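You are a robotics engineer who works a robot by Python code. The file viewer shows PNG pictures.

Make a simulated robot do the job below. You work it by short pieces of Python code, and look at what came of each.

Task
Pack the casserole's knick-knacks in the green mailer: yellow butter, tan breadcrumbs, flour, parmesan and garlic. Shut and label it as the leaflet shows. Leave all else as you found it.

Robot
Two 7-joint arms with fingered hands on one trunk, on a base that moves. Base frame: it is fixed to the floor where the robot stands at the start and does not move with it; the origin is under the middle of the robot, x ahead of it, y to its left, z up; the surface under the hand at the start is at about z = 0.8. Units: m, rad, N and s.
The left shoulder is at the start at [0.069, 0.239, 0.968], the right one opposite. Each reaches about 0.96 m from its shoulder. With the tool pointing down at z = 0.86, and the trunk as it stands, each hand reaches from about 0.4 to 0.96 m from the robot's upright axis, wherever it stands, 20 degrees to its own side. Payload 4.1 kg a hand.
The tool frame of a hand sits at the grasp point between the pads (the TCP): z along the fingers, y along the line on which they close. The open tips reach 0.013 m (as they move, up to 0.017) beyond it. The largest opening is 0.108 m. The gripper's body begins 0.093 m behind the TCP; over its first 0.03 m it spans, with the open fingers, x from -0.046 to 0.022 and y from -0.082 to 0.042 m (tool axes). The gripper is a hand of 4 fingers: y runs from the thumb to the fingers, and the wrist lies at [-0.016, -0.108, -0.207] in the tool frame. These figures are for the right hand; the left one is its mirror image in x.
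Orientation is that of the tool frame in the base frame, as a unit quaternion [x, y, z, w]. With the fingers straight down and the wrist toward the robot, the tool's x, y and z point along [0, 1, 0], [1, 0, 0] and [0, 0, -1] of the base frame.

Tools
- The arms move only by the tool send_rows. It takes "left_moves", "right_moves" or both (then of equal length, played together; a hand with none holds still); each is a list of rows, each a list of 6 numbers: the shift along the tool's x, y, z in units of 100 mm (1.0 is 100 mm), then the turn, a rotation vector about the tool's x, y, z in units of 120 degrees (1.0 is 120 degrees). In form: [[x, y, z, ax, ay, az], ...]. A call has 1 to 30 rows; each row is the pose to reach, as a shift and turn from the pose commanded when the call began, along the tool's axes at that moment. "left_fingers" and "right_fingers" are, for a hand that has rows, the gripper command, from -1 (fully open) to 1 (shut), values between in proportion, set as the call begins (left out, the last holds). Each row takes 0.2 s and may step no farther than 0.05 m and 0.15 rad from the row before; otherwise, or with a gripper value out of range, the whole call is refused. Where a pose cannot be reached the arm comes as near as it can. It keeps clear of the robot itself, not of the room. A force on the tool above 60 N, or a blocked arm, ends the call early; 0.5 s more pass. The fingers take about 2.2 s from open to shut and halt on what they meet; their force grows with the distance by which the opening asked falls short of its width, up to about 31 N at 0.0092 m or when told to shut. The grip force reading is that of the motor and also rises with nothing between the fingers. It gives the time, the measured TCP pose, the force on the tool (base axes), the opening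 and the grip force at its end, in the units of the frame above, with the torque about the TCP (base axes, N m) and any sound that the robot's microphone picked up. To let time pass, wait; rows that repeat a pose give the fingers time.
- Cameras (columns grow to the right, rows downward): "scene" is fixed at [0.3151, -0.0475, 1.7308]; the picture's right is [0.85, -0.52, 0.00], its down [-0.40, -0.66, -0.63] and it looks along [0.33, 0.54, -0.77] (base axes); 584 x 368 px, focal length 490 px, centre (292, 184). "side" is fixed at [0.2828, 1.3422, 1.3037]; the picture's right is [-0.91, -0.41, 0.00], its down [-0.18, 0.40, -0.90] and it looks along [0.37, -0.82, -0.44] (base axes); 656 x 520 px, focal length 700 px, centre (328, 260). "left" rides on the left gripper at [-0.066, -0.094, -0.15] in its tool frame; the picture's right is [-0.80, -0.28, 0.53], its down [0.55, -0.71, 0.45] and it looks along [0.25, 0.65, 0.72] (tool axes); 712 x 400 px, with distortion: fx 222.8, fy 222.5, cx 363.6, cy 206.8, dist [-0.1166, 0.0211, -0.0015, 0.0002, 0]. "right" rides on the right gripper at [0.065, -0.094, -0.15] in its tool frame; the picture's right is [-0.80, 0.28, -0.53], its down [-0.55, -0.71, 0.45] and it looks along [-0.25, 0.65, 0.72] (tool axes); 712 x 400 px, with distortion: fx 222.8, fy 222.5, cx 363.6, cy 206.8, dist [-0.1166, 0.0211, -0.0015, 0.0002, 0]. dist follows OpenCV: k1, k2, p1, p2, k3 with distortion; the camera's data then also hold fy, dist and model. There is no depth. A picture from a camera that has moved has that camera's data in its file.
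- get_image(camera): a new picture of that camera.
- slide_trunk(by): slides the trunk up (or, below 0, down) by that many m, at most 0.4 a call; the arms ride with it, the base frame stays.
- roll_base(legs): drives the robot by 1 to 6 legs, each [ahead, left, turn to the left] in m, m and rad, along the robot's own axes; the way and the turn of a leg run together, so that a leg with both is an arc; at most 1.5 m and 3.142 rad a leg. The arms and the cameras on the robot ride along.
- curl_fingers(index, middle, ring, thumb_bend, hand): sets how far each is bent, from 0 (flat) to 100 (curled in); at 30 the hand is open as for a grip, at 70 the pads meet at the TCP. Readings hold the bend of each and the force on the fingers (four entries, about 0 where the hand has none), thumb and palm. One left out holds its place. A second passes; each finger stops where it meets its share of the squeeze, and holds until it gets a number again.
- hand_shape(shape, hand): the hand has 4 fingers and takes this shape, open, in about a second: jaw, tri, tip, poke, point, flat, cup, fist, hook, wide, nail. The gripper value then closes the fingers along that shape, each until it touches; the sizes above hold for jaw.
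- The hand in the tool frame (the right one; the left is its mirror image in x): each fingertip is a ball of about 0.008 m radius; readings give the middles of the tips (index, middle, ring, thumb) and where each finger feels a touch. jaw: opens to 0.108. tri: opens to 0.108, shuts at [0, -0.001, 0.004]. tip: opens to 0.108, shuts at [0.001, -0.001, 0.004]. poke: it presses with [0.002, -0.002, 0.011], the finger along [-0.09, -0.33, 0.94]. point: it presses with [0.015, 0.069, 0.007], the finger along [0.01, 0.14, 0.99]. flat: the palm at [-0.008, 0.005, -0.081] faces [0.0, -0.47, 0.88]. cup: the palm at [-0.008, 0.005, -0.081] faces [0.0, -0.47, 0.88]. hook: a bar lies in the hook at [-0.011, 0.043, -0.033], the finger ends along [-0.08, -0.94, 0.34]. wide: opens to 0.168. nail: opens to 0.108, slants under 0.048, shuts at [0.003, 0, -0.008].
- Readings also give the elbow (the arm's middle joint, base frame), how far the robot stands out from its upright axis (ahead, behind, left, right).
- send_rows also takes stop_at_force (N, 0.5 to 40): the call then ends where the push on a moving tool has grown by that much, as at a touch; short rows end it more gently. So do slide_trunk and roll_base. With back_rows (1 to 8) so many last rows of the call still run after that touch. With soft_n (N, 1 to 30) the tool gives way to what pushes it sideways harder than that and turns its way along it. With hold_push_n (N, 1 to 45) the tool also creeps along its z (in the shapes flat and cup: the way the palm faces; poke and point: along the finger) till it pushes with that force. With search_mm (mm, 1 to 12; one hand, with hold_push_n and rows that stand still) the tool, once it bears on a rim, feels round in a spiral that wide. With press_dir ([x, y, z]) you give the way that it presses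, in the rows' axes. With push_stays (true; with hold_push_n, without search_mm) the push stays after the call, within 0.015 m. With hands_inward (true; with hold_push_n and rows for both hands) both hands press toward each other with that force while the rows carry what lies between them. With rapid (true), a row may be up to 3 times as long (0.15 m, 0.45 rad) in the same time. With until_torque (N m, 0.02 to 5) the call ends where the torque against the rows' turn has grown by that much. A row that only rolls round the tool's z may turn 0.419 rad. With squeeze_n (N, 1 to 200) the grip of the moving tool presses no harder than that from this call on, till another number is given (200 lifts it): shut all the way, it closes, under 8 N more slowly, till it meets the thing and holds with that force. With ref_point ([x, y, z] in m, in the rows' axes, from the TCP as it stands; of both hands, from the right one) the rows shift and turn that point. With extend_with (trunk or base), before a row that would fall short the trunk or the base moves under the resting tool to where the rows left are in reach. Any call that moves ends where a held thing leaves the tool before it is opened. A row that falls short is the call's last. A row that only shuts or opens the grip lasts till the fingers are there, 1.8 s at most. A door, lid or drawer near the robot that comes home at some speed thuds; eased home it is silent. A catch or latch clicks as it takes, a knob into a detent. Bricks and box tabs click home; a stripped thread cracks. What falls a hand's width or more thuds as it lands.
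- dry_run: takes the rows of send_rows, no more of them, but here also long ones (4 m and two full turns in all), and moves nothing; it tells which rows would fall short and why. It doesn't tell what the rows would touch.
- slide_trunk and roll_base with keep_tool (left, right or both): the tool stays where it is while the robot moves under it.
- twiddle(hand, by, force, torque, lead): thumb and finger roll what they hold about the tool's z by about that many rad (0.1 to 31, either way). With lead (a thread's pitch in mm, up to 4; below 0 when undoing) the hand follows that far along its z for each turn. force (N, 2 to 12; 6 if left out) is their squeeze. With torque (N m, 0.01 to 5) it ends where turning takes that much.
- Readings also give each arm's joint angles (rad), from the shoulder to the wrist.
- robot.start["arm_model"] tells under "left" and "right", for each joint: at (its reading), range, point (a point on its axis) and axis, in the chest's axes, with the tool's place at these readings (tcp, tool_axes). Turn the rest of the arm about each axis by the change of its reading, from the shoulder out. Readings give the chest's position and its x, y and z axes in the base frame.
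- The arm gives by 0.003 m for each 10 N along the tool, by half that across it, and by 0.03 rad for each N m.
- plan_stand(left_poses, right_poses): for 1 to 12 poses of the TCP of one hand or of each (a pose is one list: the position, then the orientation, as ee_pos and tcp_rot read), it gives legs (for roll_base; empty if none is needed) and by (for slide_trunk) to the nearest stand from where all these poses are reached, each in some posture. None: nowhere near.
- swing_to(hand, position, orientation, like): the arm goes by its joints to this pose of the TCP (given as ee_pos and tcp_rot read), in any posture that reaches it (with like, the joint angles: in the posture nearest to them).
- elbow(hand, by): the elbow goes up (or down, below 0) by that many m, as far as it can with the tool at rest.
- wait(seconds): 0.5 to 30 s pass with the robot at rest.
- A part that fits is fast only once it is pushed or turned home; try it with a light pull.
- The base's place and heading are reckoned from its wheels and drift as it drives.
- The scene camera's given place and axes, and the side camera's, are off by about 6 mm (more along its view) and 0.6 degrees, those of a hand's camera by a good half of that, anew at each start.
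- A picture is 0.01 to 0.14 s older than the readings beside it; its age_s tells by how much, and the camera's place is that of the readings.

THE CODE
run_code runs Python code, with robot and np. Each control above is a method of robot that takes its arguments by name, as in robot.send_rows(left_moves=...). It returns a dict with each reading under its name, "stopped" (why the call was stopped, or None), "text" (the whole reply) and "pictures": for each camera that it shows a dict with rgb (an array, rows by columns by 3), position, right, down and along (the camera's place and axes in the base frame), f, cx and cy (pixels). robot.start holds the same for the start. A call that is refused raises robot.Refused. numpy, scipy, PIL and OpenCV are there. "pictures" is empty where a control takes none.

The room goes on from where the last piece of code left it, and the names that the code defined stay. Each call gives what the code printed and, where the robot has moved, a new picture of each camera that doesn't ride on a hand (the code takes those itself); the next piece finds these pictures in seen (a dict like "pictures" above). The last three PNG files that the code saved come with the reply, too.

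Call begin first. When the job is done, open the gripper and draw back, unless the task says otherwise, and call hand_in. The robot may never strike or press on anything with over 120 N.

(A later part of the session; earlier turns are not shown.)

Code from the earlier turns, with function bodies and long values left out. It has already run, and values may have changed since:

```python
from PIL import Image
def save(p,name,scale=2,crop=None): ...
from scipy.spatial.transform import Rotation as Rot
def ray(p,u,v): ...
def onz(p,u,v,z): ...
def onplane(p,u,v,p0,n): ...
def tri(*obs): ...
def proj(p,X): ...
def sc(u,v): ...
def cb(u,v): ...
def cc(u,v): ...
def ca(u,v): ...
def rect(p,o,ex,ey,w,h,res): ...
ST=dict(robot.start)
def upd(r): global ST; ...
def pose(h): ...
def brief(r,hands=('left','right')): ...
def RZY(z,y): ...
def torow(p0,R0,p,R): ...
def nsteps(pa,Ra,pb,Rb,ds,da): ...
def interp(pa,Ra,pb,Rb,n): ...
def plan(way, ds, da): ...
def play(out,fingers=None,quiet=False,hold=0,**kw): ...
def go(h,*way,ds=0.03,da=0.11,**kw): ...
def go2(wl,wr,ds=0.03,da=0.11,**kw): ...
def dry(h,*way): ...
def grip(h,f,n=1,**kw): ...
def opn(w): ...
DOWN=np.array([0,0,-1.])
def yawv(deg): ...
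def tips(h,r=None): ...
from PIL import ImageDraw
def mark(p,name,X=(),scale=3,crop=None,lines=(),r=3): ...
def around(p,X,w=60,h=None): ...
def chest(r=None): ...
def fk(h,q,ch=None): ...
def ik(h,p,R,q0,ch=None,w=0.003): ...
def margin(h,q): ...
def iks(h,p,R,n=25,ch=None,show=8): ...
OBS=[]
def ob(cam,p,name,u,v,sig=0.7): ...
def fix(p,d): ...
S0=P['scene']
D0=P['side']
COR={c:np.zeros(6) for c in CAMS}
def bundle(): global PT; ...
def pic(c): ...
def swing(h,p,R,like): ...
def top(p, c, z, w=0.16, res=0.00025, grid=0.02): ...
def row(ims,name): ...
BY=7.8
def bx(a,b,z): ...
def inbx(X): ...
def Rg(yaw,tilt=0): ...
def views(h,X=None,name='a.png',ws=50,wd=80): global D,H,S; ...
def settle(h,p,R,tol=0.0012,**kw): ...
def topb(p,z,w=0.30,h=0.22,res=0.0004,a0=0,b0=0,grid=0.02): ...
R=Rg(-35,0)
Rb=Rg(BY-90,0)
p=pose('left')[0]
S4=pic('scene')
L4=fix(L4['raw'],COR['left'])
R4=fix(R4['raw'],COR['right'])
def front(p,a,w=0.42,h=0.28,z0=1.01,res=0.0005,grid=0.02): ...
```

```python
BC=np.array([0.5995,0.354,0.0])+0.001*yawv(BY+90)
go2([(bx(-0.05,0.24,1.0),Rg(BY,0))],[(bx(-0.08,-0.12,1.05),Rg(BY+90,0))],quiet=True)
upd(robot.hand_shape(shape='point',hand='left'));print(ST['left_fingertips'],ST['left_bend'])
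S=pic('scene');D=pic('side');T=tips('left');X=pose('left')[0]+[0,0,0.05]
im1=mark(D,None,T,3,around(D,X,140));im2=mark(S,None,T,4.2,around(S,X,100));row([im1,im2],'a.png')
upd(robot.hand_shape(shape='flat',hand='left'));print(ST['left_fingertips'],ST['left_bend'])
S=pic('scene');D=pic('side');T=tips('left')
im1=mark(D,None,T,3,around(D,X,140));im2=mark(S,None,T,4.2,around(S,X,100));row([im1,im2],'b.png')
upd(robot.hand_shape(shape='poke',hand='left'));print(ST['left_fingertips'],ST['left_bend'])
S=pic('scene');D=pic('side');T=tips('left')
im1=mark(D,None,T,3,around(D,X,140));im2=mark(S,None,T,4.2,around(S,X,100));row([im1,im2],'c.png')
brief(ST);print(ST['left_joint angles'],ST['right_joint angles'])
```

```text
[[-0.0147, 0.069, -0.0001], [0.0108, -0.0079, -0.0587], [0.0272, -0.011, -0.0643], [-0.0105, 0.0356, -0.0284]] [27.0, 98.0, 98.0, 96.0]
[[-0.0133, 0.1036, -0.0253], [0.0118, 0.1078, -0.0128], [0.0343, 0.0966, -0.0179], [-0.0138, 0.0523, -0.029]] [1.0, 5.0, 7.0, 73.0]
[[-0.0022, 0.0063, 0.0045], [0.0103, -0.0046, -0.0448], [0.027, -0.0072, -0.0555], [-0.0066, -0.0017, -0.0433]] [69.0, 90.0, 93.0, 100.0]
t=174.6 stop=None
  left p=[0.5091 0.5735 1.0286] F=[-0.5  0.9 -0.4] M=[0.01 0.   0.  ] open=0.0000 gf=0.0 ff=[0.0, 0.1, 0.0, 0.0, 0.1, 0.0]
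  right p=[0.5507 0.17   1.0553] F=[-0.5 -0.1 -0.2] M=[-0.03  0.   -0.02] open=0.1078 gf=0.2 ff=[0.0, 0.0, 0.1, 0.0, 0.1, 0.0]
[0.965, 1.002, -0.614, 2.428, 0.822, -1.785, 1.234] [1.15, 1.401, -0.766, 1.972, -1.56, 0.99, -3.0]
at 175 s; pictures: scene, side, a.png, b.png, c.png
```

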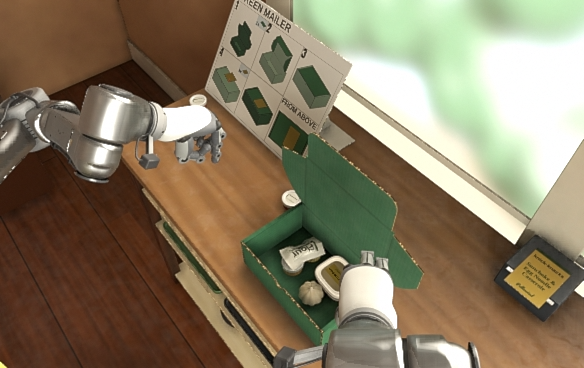

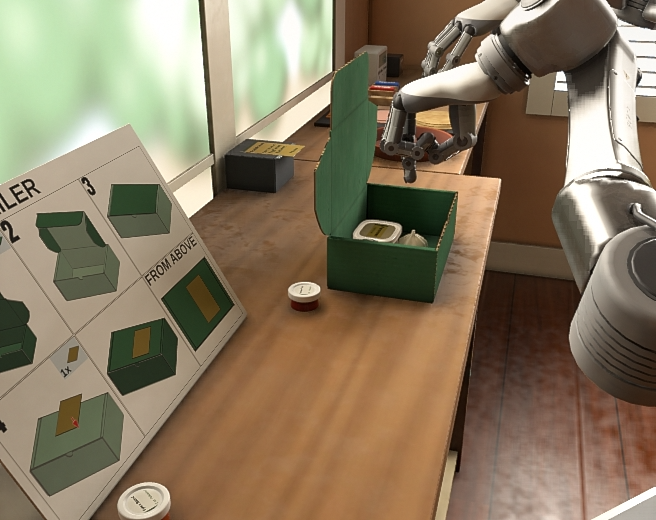

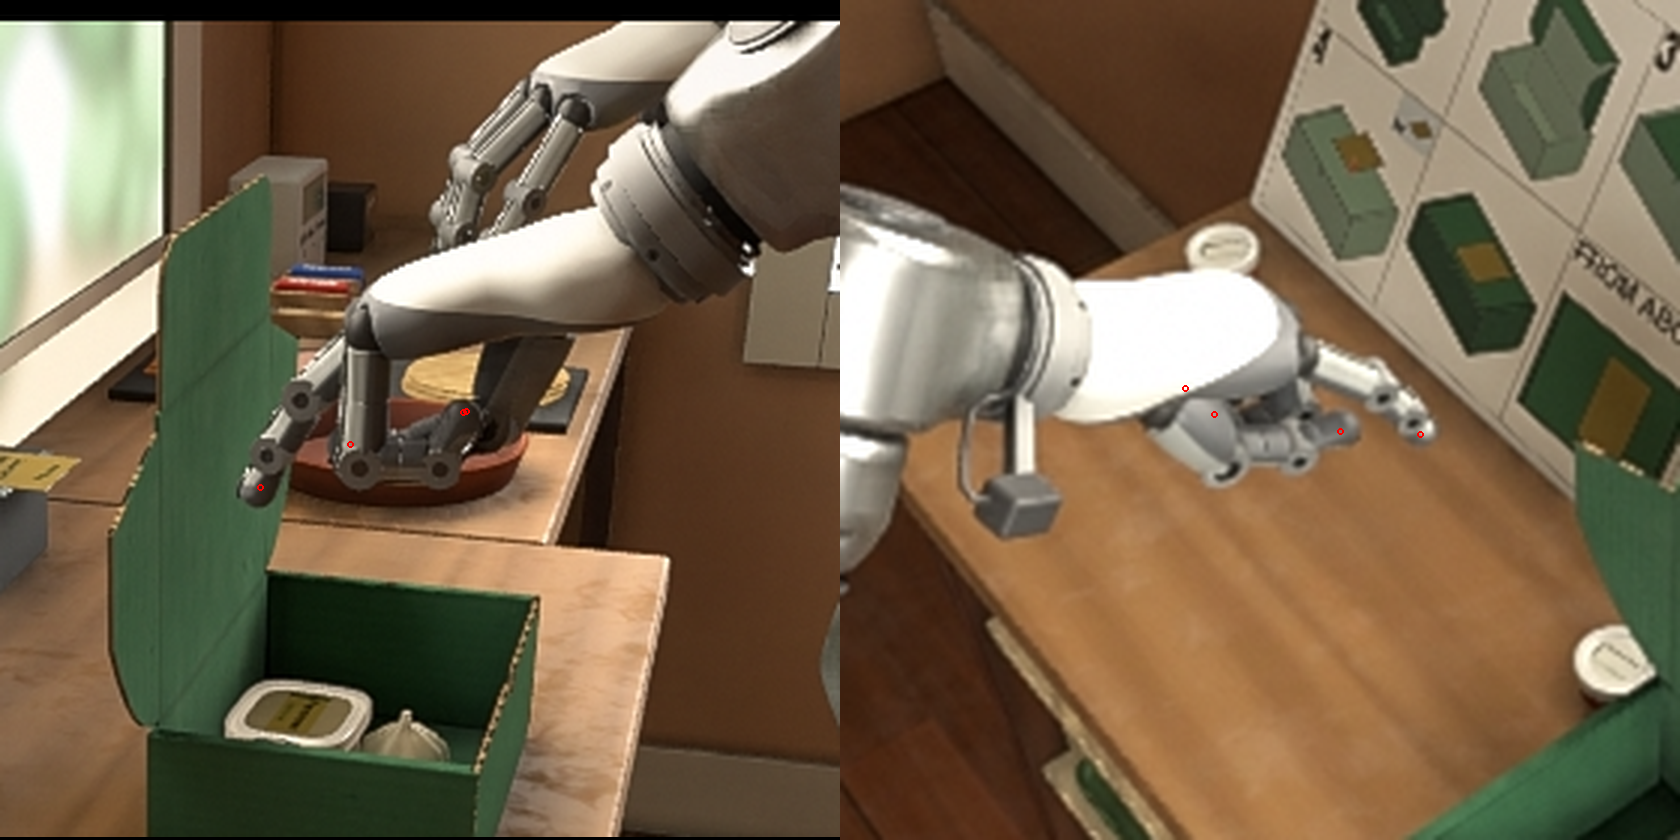

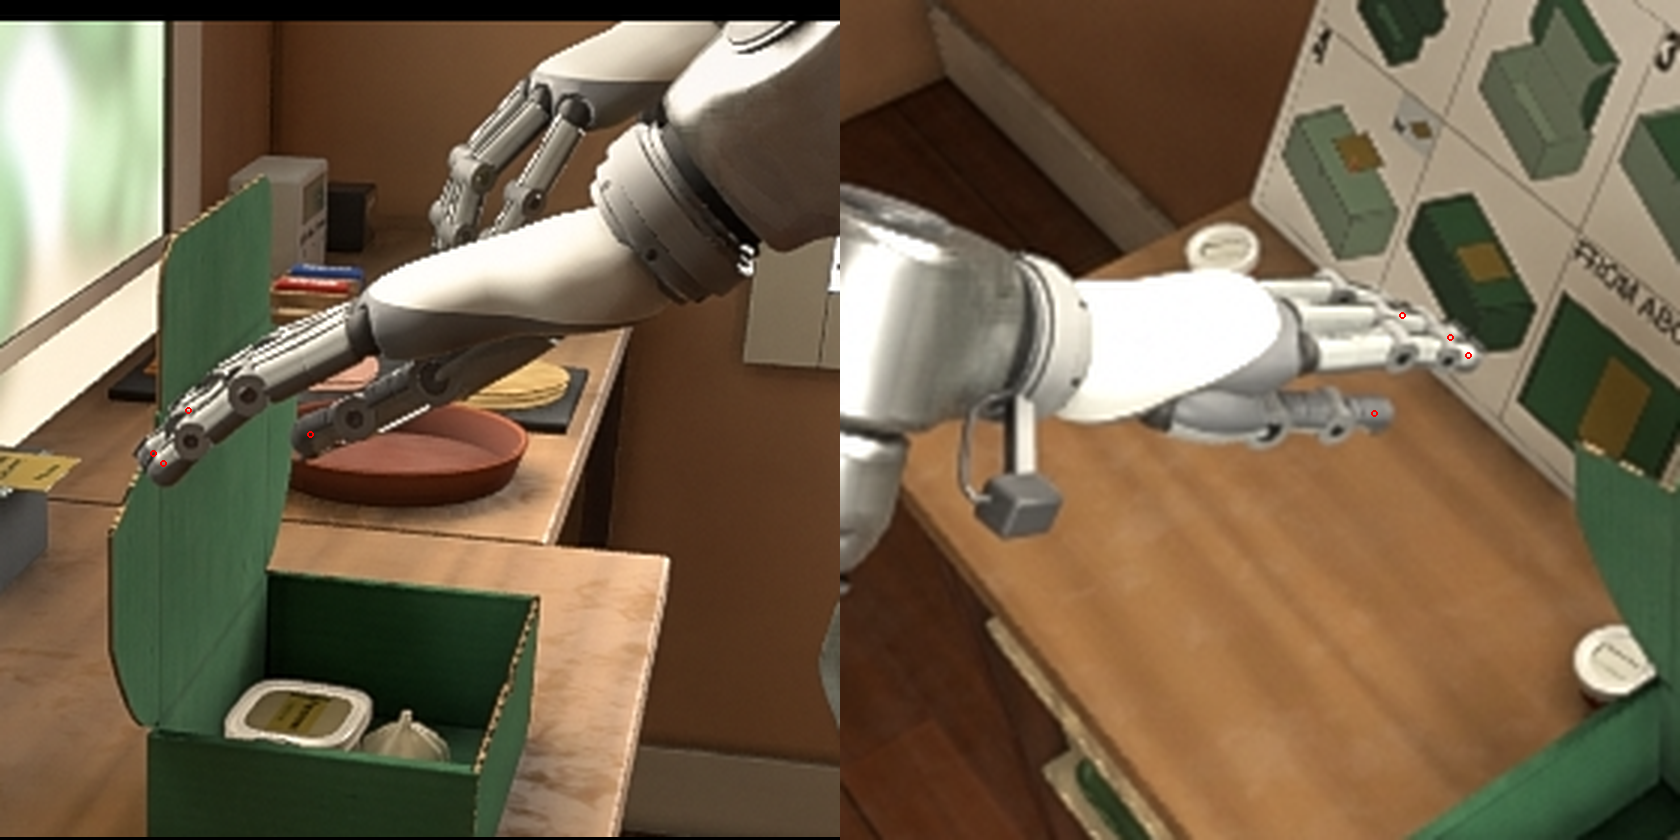

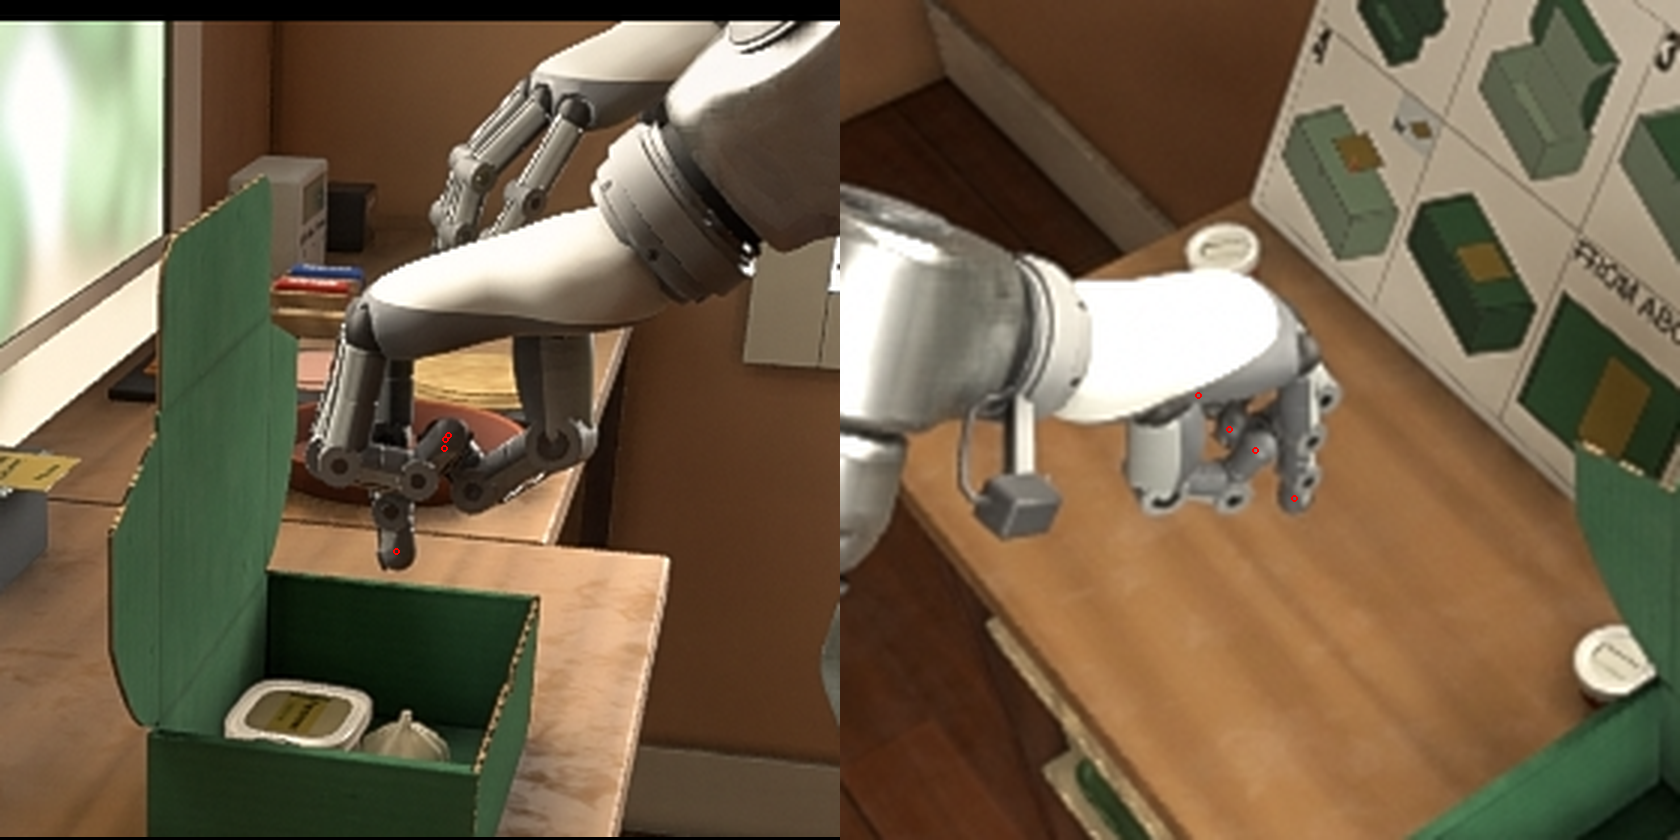

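```python
go('right',(bx(-0.10,-0.30,1.10),Rg(BY+40,0)),quiet=True)
_=iks('right',bx(0.1,-0.28,0.95),Rg(BY+90,0),30,show=10)
_=iks('left',bx(0.1,0.28,0.95),Rg(BY-90,0),30,show=10)
for h in ('left','right'):
    upd(robot.hand_shape(shape='point',hand=h));upd(robot.curl_fingers(index=0,hand=h));print(h,ST[h+'_fingertips'],ST[h+'_bend'])
```

```text
0.59 [ 1.53  0.9  -1.9   0.65 -0.35  1.42  1.39] elbow [ 0.44 -0.07  1.18]
0.59 [ 1.56  0.9  -1.98  0.67 -0.28  1.4   1.37] elbow [ 0.44 -0.07  1.18]
0.56 [ 1.5   0.9  -1.78  0.63 -0.45  1.44  1.42] elbow [ 0.44 -0.07  1.17]
0.55 [ 1.42  0.93 -1.17  0.95  2.19 -1.46 -1.27] elbow [ 0.43 -0.08  1.16]
0.44 [ 1.61  0.89 -2.13  0.69 -0.16  1.38  1.33] elbow [ 0.44 -0.06  1.2 ]
0.41 [ 1.33  0.84 -1.13  0.53 -1.    1.6   1.52] elbow [ 0.44 -0.06  1.12]
0.33 [ 1.22  0.81 -0.63  0.99  1.78 -1.68 -1.15] elbow [ 0.43 -0.07  1.1 ]
0.29 [ 1.2   0.79 -0.55  0.99  1.71 -1.71 -1.14] elbow [ 0.43 -0.07  1.09]
0.16 [ 1.75  0.35  2.4   0.5  -1.54 -1.76 -1.96] elbow [0.46 0.11 1.2 ]
0.16 [ 1.75  0.35  2.41  0.5  -1.54 -1.76 -1.96] elbow [0.46 0.1  1.2 ]
0.68 [ 1.52  0.9  -1.74  0.77 -0.49  1.33  1.53] elbow [0.33 0.77 1.18]
0.58 [ 1.35  0.9  -1.02  1.1   2.06 -1.43 -1.1 ] elbow [0.32 0.78 1.14]
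0.57 [ 1.39  0.87 -1.35  0.71 -0.81  1.43  1.62] elbow [0.33 0.77 1.14]
0.54 [ 1.31  0.87 -0.92  1.11  1.98 -1.47 -1.07] elbow [0.32 0.78 1.13]
0.53 [ 1.3   0.87 -0.9   1.11  1.97 -1.48 -1.07] elbow [0.32 0.78 1.13]
0.51 [ 1.63  0.89 -2.06  0.83 -0.22  1.26  1.43] elbow [0.33 0.76 1.21]
0.48 [ 1.3   0.82 -1.03  0.68 -1.08  1.53  1.67] elbow [0.33 0.77 1.11]
0.39 [ 1.2   0.79 -0.63  1.12  1.76 -1.61 -1.02] elbow [0.33 0.77 1.09]
0.31 [ 1.16  0.73 -0.49  1.12  1.65 -1.69 -1.01] elbow [0.33 0.76 1.07]
0.23 [ 1.17  0.64 -0.3   0.65 -1.75  1.78  1.7 ] elbow [0.34 0.73 1.06]
left [[-0.0108, 0.0946, -0.0158], [0.0103, -0.008, -0.0598], [0.0276, -0.0107, -0.0669], [-0.011, 0.0342, -0.0271]] [9.0, 99.0, 100.0, 100.0]
right [[0.0131, 0.1021, -0.0251], [-0.0113, -0.007, -0.0602], [-0.0272, -0.0116, -0.0663], [0.0108, 0.034, -0.0284]] [1.0, 99.0, 100.0, 100.0]
at 182 s; pictures: scene, side
```

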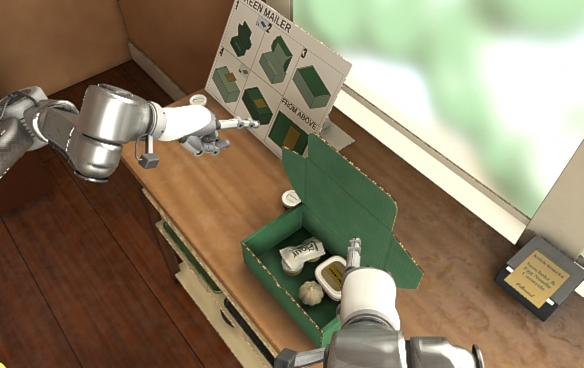

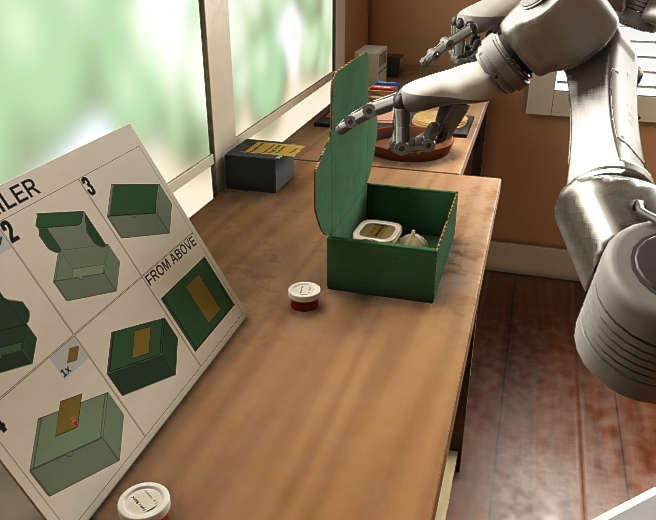

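```python
brief(ST);print(ST['right_joint angles'])
def Rh(h,yaw,tilt=0,pitch=0):
    # yaw: degrees inward from box depth axis; tilt: lean of z toward ring side; pitch: about tool x
    s=1 if h=='left' else -1
    return RZY(DOWN,yawv(BY-s*yaw))*Rot.from_rotvec([0,s*np.radians(tilt),0])*Rot.from_rotvec([np.radians(pitch),0,0])
r=upd(robot.send_rows(right_moves=[torow(*pose('right'),*q) for q in interp(*pose('right'),bx(-0.11,-0.27,1.12),Rh('right',40),7)]));brief(r,('right',));print(r['right_joint angles']);print(r['text'][-500:])
```

```text
t=182.3 stop=None
  left p=[0.5093 0.5723 1.0298] F=[-0.4 -0.2  0.6] M=[-0.02  0.    0.  ] open=0.0545 gf=0.0 ff=[0.0, 0.0, 0.0, 0.0, 0.1, 0.0]
  right p=[0.5492 0.1633 1.0599] F=[ 0.3  0.2 -0.3] M=[0.   0.01 0.02] open=0.0531 gf=0.2 ff=[0.0, 0.0, 0.0, 0.0, 0.0, 0.1]
[1.079, 1.381, -0.674, 1.976, -1.585, 1.047, -3.002]
t=182.9 stop=None
  right p=[0.5454 0.1561 1.063 ] F=[0.4 0.6 0.4] M=[-0.03 -0.01  0.04] open=0.0545 gf=0.0 ff=[0.0, 0.1, 0.0, 0.0, 0.1, 0.0]
[1.049, 1.384, -0.623, 1.972, -1.571, 1.073, -3.009]
: [0.3032, -0.2347, 1.1567]
right hand out of reach, approached as far as the arm can: row 1 (row 1: joint 7 at its end (1 is at the shoulder); short by 0.008 m and 0.017 rad)
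right joints allow a turn about the tool's z of: [6.109, 0.0]
trunk travel left (down, up): [-0.629, 0.311]
robot x, y, heading: [-0.0457, 0.3001, 0.134]
stands out: [0.69, 0.289, 0.584, 0.65]
chest position: [-0.039, 0.2995, 1.1204]
chest axes: [[0.9916, 0.1293, -0.0036], [-0.1293, 0.9916, 0.0007], [0.0037, -0.0003, 1.0]]
at 183 s; pictures: scene, side
```

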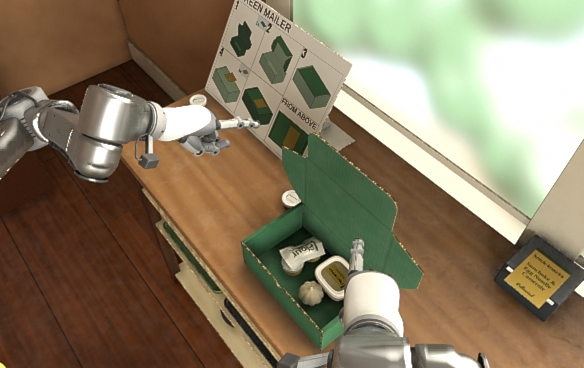

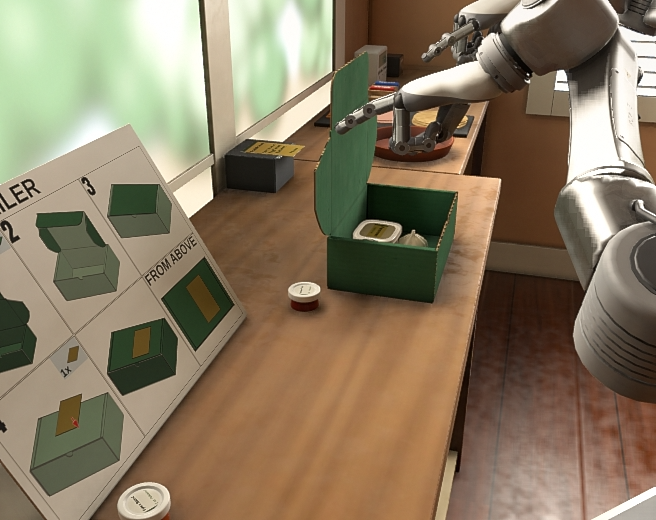

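```python
go('right',(bx(-0.10,-0.24,1.10),Rh('right',0)),(bx(-0.10,-0.42,1.17),Rh('right',-20)))
if abs(inbx(pose('right')[0])[1]+0.42)<0.02:
    swing('right',bx(-0.08,-0.42,1.17),Rh('right',50),[1.1,1.3,-0.7,1.8,1.8,-1.3,-0.3])
```

```text
t=186.2 stop=None
  right p=[ 0.5578 -0.0746  1.1701] F=[-0.3 -0.5 -0.1] M=[ 0.01  0.01 -0.04] open=0.0545 gf=0.1 ff=[0.1, 0.1, 0.0, 0.0, 0.1, 0.0]
  err right [0.0005 0.0001 0.0001] 0.006 elbow [0.2165, -0.2618, 1.2409] q [ 1.25  1.68 -0.65  1.72 -1.68  1.59 -2.44]
ik [ 1.16  1.6  -0.54  1.67  2.08 -1.49 -0.34] 1.6896071851153068e-05
t=191.3 stop=None
  right p=[ 0.5773 -0.0724  1.1705] F=[-0.7  0.6 -0.4] M=[-0.01 -0.02 -0.01] open=0.0545 gf=0.1 ff=[0.0, 0.0, 0.0, 0.0, 0.0, 0.0]
[1.145, 1.611, -0.527, 1.679, 2.089, -1.489, -0.351] [0.2395, -0.2599, 1.2216]
at 191 s; pictures: scene, side
```

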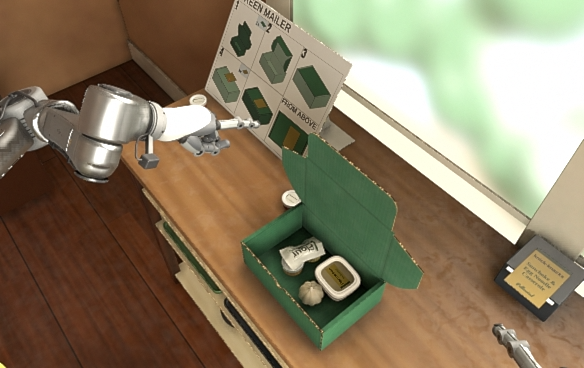

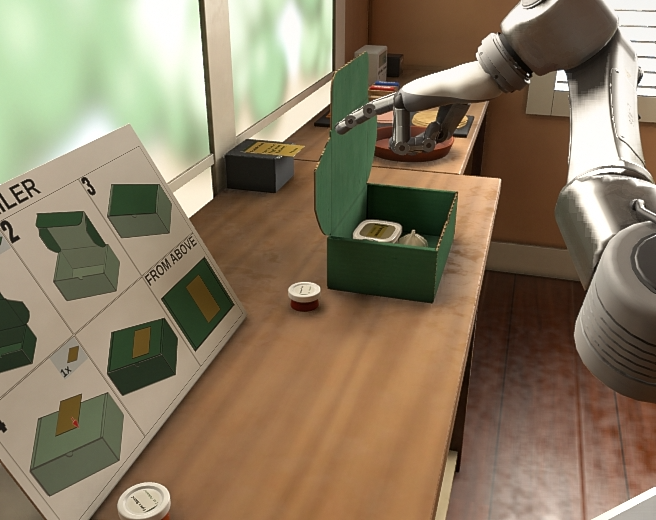

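```python
upd(robot.curl_fingers(index=0,hand='left'));upd(robot.curl_fingers(index=0,hand='right'));print(ST['left_fingertips'][0],ST['right_fingertips'][0])
HA,HZ,LL,LW=0.079,0.885,0.154,0.112
def lidpt(s,n,b,phi):
    # s along lid, n toward inside, phi from upright (deg)
    f=np.radians(phi);return bx(HA-s*np.sin(f)-n*np.cos(f),b,HZ+s*np.cos(f)-n*np.sin(f))
def wingpt(s,d,sg,th,phi,off=0):
    t=np.radians(th);return lidpt(s,d*np.sin(t)-off*np.cos(t),sg*(LW+d*np.cos(t)+off*np.sin(t)),phi)
def flappt(d,b,ps,phi,off=0):
    t=np.radians(ps);return lidpt(LL+d*np.cos(t)+off*np.sin(t),d*np.sin(t)-off*np.cos(t),b,phi)
WO=[(0.001,0),(0.005,0.018),(0.02,0.038),(0.043,0.058),(0.067,0.074),(0.121,0.074),(0.148,0)]
FO=[(0,0.108),(0.057,0.108),(0.071,0.102),(0.077,0.088),(0.077,-0.088),(0.071,-0.102),(0.057,-0.108),(0,-0.108)]
def model(phi,tl,tr,ps):
    top_=[bx(a,b,0.885) for a,b in [(0.079,0.122),(-0.079,0.122),(-0.079,-0.122),(0.079,-0.122),(0.079,0.122)]]
    return [top_,[bx(-0.079,0.122,0.885),bx(-0.079,0.122,0.8),bx(-0.079,-0.122,0.8),bx(-0.079,-0.122,0.885)],[bx(-0.079,0.122,0.8),bx(0.079,0.122,0.8),bx(0.079,0.122,0.885)],
      [lidpt(0,0,LW,phi),lidpt(LL,0,LW,phi),lidpt(LL,0,-LW,phi),lidpt(0,0,-LW,phi)],
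      [wingpt(s,d,1,tl,phi) for s,d in WO],[wingpt(s,d,-1,tr,phi) for s,d in WO],[flappt(d,b,ps,phi) for d,b in FO]]
def tp(h,X,R,i=0): return (np.array(X)-R.apply(ST[h+'_fingertips'][i]),R)
def look(m=None,hands=True):
    global S,D,HL,HR
    S=pic('scene');D=pic('side');HL=pic('left');HR=pic('right');ln=model(*m) if m else ()
    T=np.r_[tips('left')[:1],tips('right')[:1]]
    row([mark(S,None,T,3.4,(210,110,460,368),ln),mark(D,None,T,3.3,(280,40,500,306),ln)],'a.png')
    if hands: mark(HL,'b.png',T,2.2,(200,0,712,400),ln);mark(HR,'c.png',T,2.2,(0,0,512,400),ln)
SG={'left':1,'right':-1}
W={h:[tp(h,bx(0.02,SG[h]*0.25,1.03),Rh(h,60,10)),tp(h,bx(0.10,SG[h]*0.215,0.975),Rh(h,86,15))] for h in SG}
for h in SG: dry(h,*W[h],tp(h,bx(0.095,SG[h]*0.17,0.97),Rh(h,86,15)))
```

```text
[-0.0127, 0.1034, -0.0261] [0.013, 0.1038, -0.0272]
every row is in reach
left fingertips at the last pose, as now bent (base frame): [[0.671, 0.536, 0.97], [0.662, 0.649, 1.009], [0.674, 0.655, 1.02], [0.658, 0.605, 0.971]]
every row is in reach
right fingertips at the last pose, as now bent (base frame): [[0.717, 0.2, 0.97], [0.738, 0.09, 1.008], [0.752, 0.087, 1.02], [0.722, 0.131, 0.972]]
at 193 s; pictures: scene, side
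```

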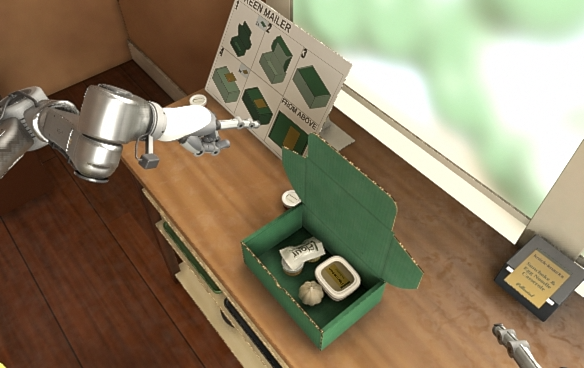

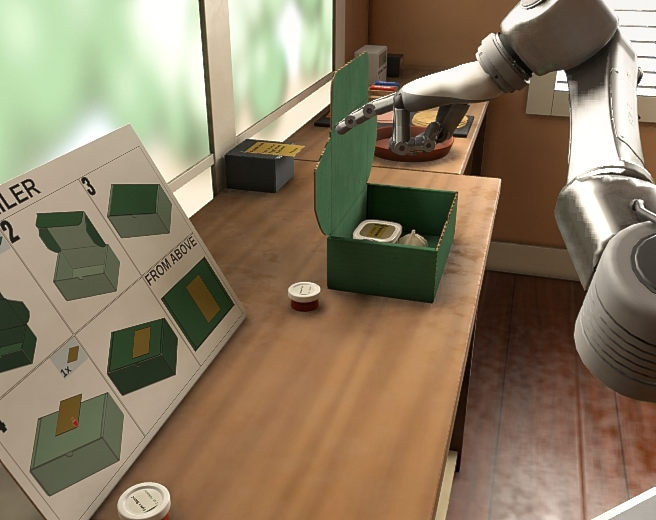

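```python
go2(W['left'],W['right'],ds=0.025)
def both(f,**kw):
    return go2(f('left',1),f('right',-1),**kw)
both(lambda h,s:[tp(h,bx(0.098,s*0.172,0.968),Rh(h,86,15))],ds=0.012)
print(inbx(tips('left')[0]),inbx(tips('right')[0]))
look((0,0,0,0))
```

```text
t=196.8 stop=None
  left p=[0.6671 0.6865 0.9528] F=[ 0.   0.6 -0.1] M=[ 0.04 -0.04  0.02] open=0.0545 gf=0.1 ff=[0.1, 0.1, 0.0, 0.1, 0.0, 0.0]
  right p=[0.7541 0.0539 0.9524] F=[ 0.3 -0.2 -0.2] M=[0.01 0.02 0.  ] open=0.0545 gf=0.0 ff=[0.0, 0.1, 0.0, 0.0, 0.0, 0.0]
  err left [ 0.0004 -0.0002 -0.0003] 0.005 elbow [0.2752, 0.8193, 1.0608] q [ 1.04  0.92 -0.54  1.4   1.65 -1.41 -1.02]
  err right [0.     0.0006 0.0003] 0.007 elbow [0.3915, -0.1379, 1.0968] q [ 1.11  1.01 -0.67  1.26  1.81 -1.38 -1.18]
t=198.1 stop=None
  left p=[0.6697 0.6429 0.9457] F=[ 0.1 -0.2 -0.1] M=[ 0.   -0.02  0.01] open=0.0545 gf=0.1 ff=[0.1, 0.0, 0.0, 0.0, 0.0, 0.0]
  right p=[0.7449 0.0962 0.9442] F=[0.6 0.  0.3] M=[-0.03  0.    0.02] open=0.0545 gf=0.0 ff=[0.0, 0.1, 0.0, 0.0, 0.0, 0.0]
  err left [-0.0009 -0.0009 -0.0004] 0.005 elbow [0.2837, 0.809, 1.051] q [ 1.04  0.87 -0.56  1.47  1.59 -1.37 -0.92]
  err right [-0.0013  0.0006 -0.0009] 0.006 elbow [0.3925, -0.1388, 1.0895] q [ 1.1   1.   -0.7   1.36  1.78 -1.31 -1.08]
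[0.0974 0.1713 0.968 ] [ 0.0969 -0.1714  0.9677]
at 198 s; pictures: scene, side, a.png, b.png, c.png
```

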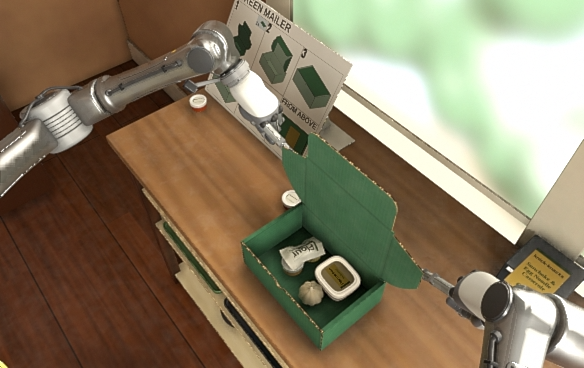

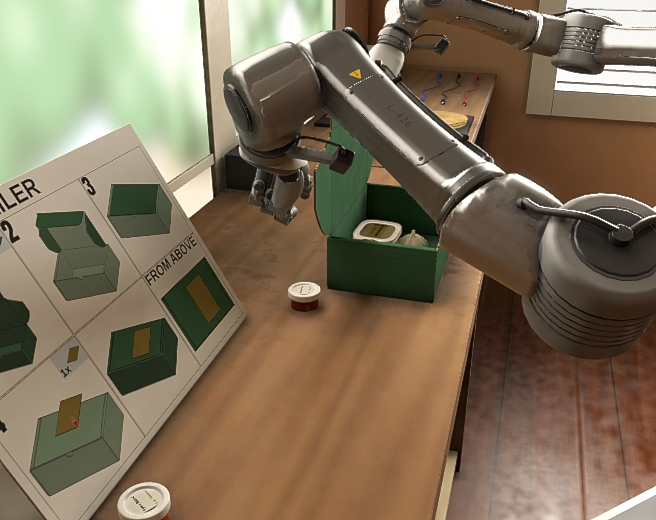

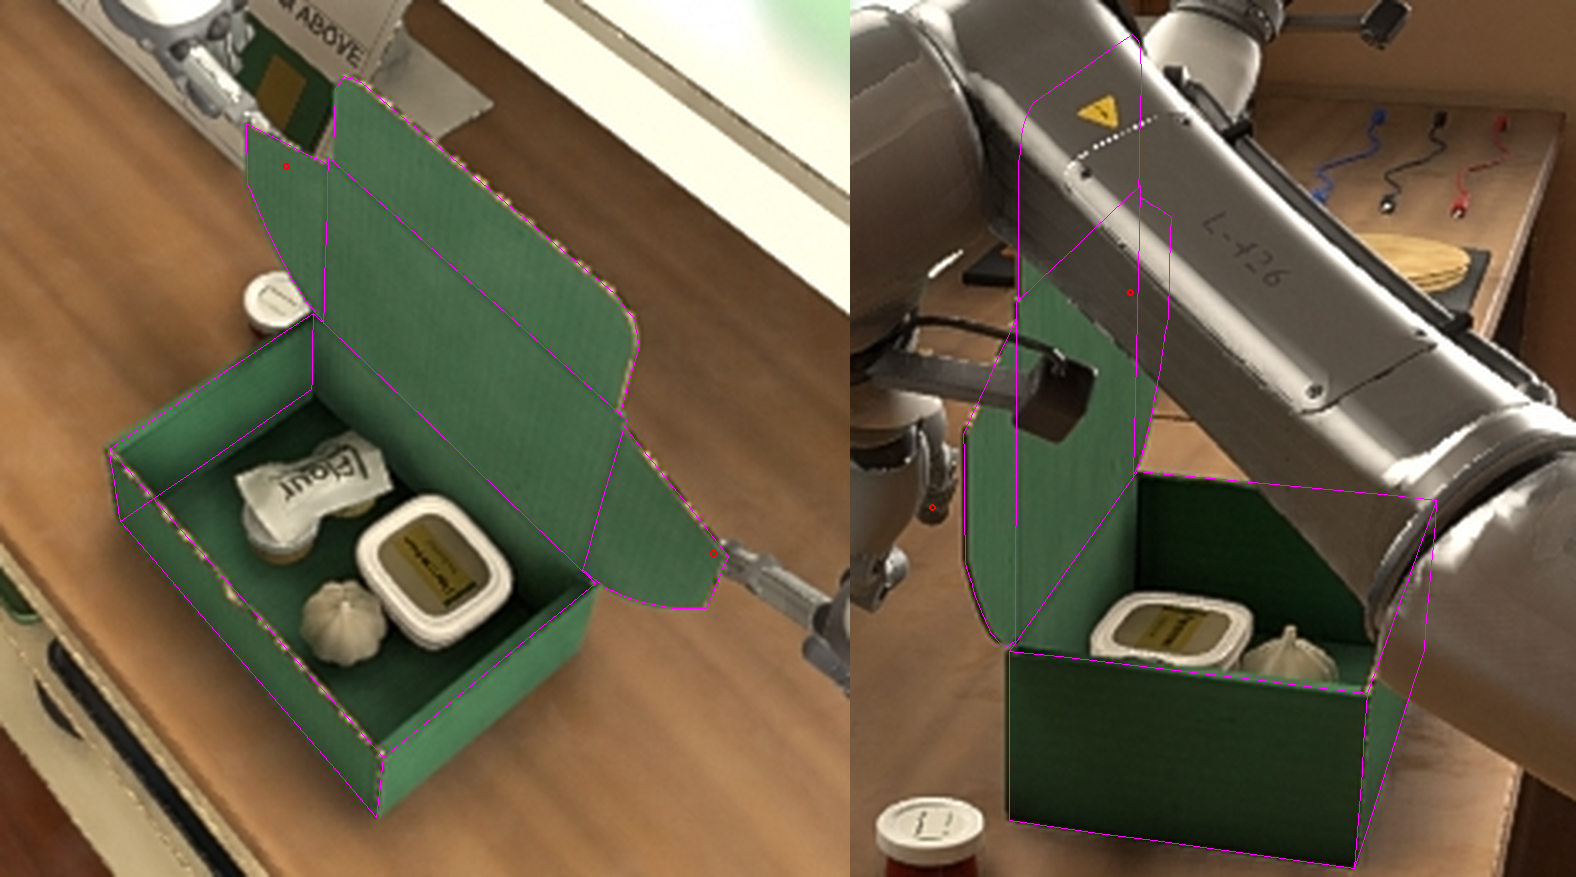

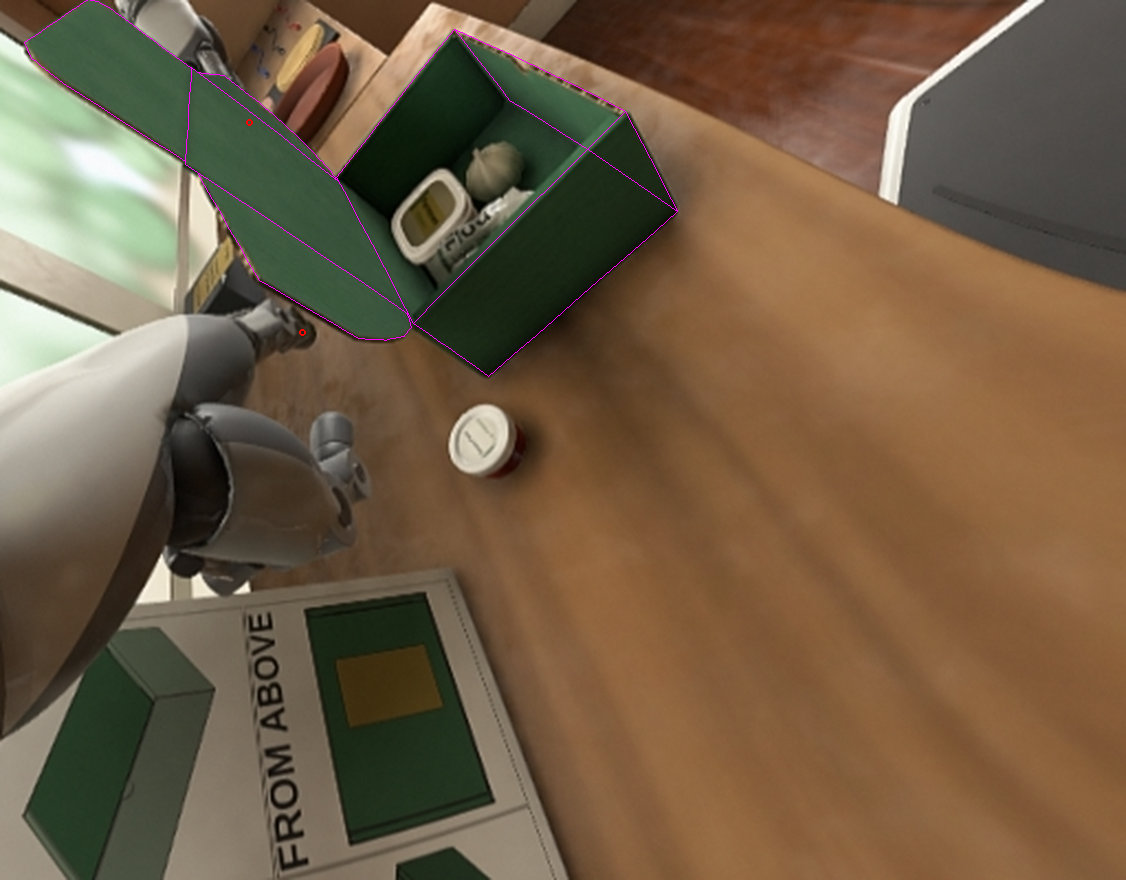

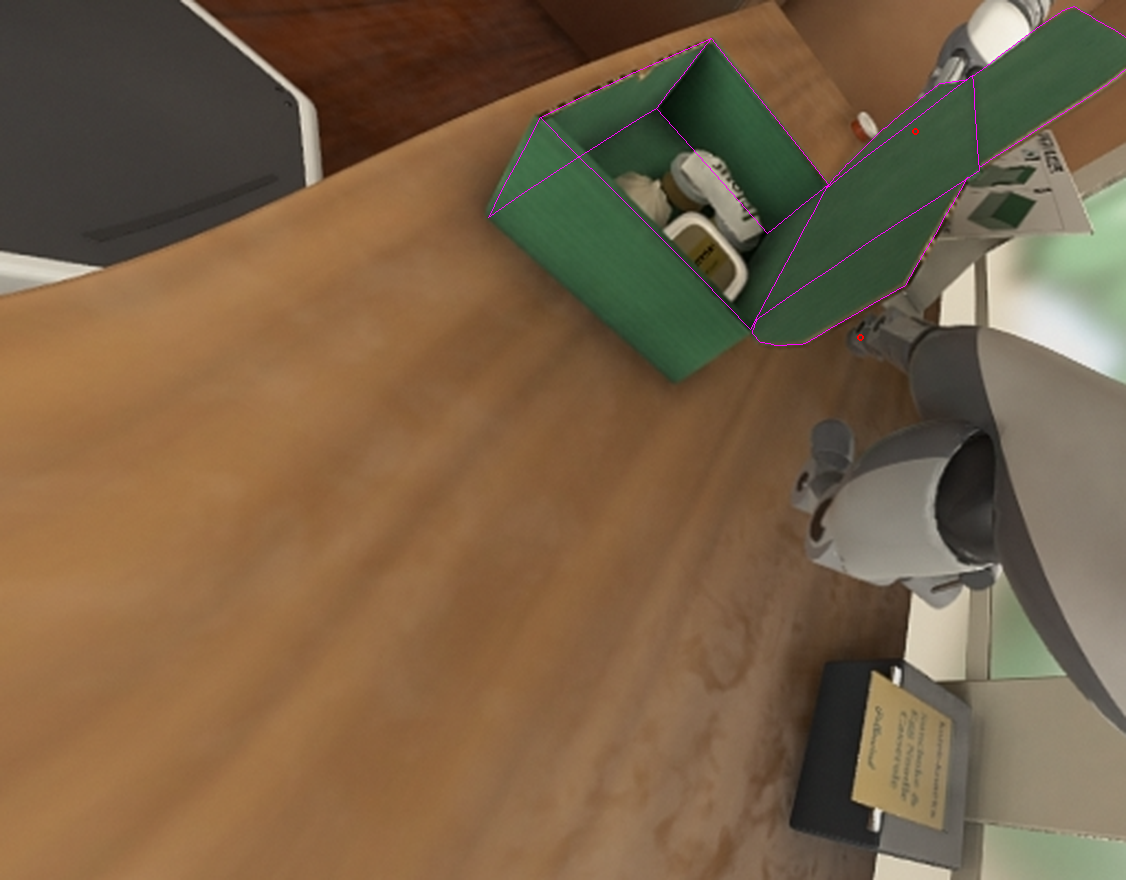

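```python
HRlab=HR
def wyaw(th): return float(np.interp(th,[0,60,120,160],[86,86,65,50]))
def wp(h,th,phi=0,s=0.083,d=0.06,off=0.0095): return tp(h,wingpt(s,d,SG[h],th,phi,off),Rh(h,wyaw(th),15))
both(lambda h,s:[wp(h,t) for t in (0,12,24,35)],ds=0.005,hold=3)
look((0,35,35,0))
```

```text
t=201.4 stop=None
  left p=[0.627  0.6339 0.946 ] F=[0.5 0.4 0.7] M=[-0.04  0.07  0.03] open=0.0555 gf=0.4 ff=[0.7, 0.1, 0.1, 0.0, 0.1, 0.0]
  right p=[0.7003 0.0957 0.9457] F=[1.1 0.3 0.2] M=[ 0.03 -0.02 -0.03] open=0.0491 gf=0.2 ff=[0.4, 0.1, 0.0, 0.0, 0.0, 0.0]
  err left [ 0.0009  0.0016 -0.0001] 0.008 elbow [0.2501, 0.8346, 1.0469] q [ 0.96  0.95 -0.55  1.67  1.59 -1.34 -0.82]
  err right [0.     0.0009 0.0006] 0.005 elbow [0.3631, -0.1708, 1.0877] q [ 1.01  1.09 -0.68  1.59  1.77 -1.25 -0.98]
at 202 s; pictures: scene, side, a.png, b.png, c.png
```

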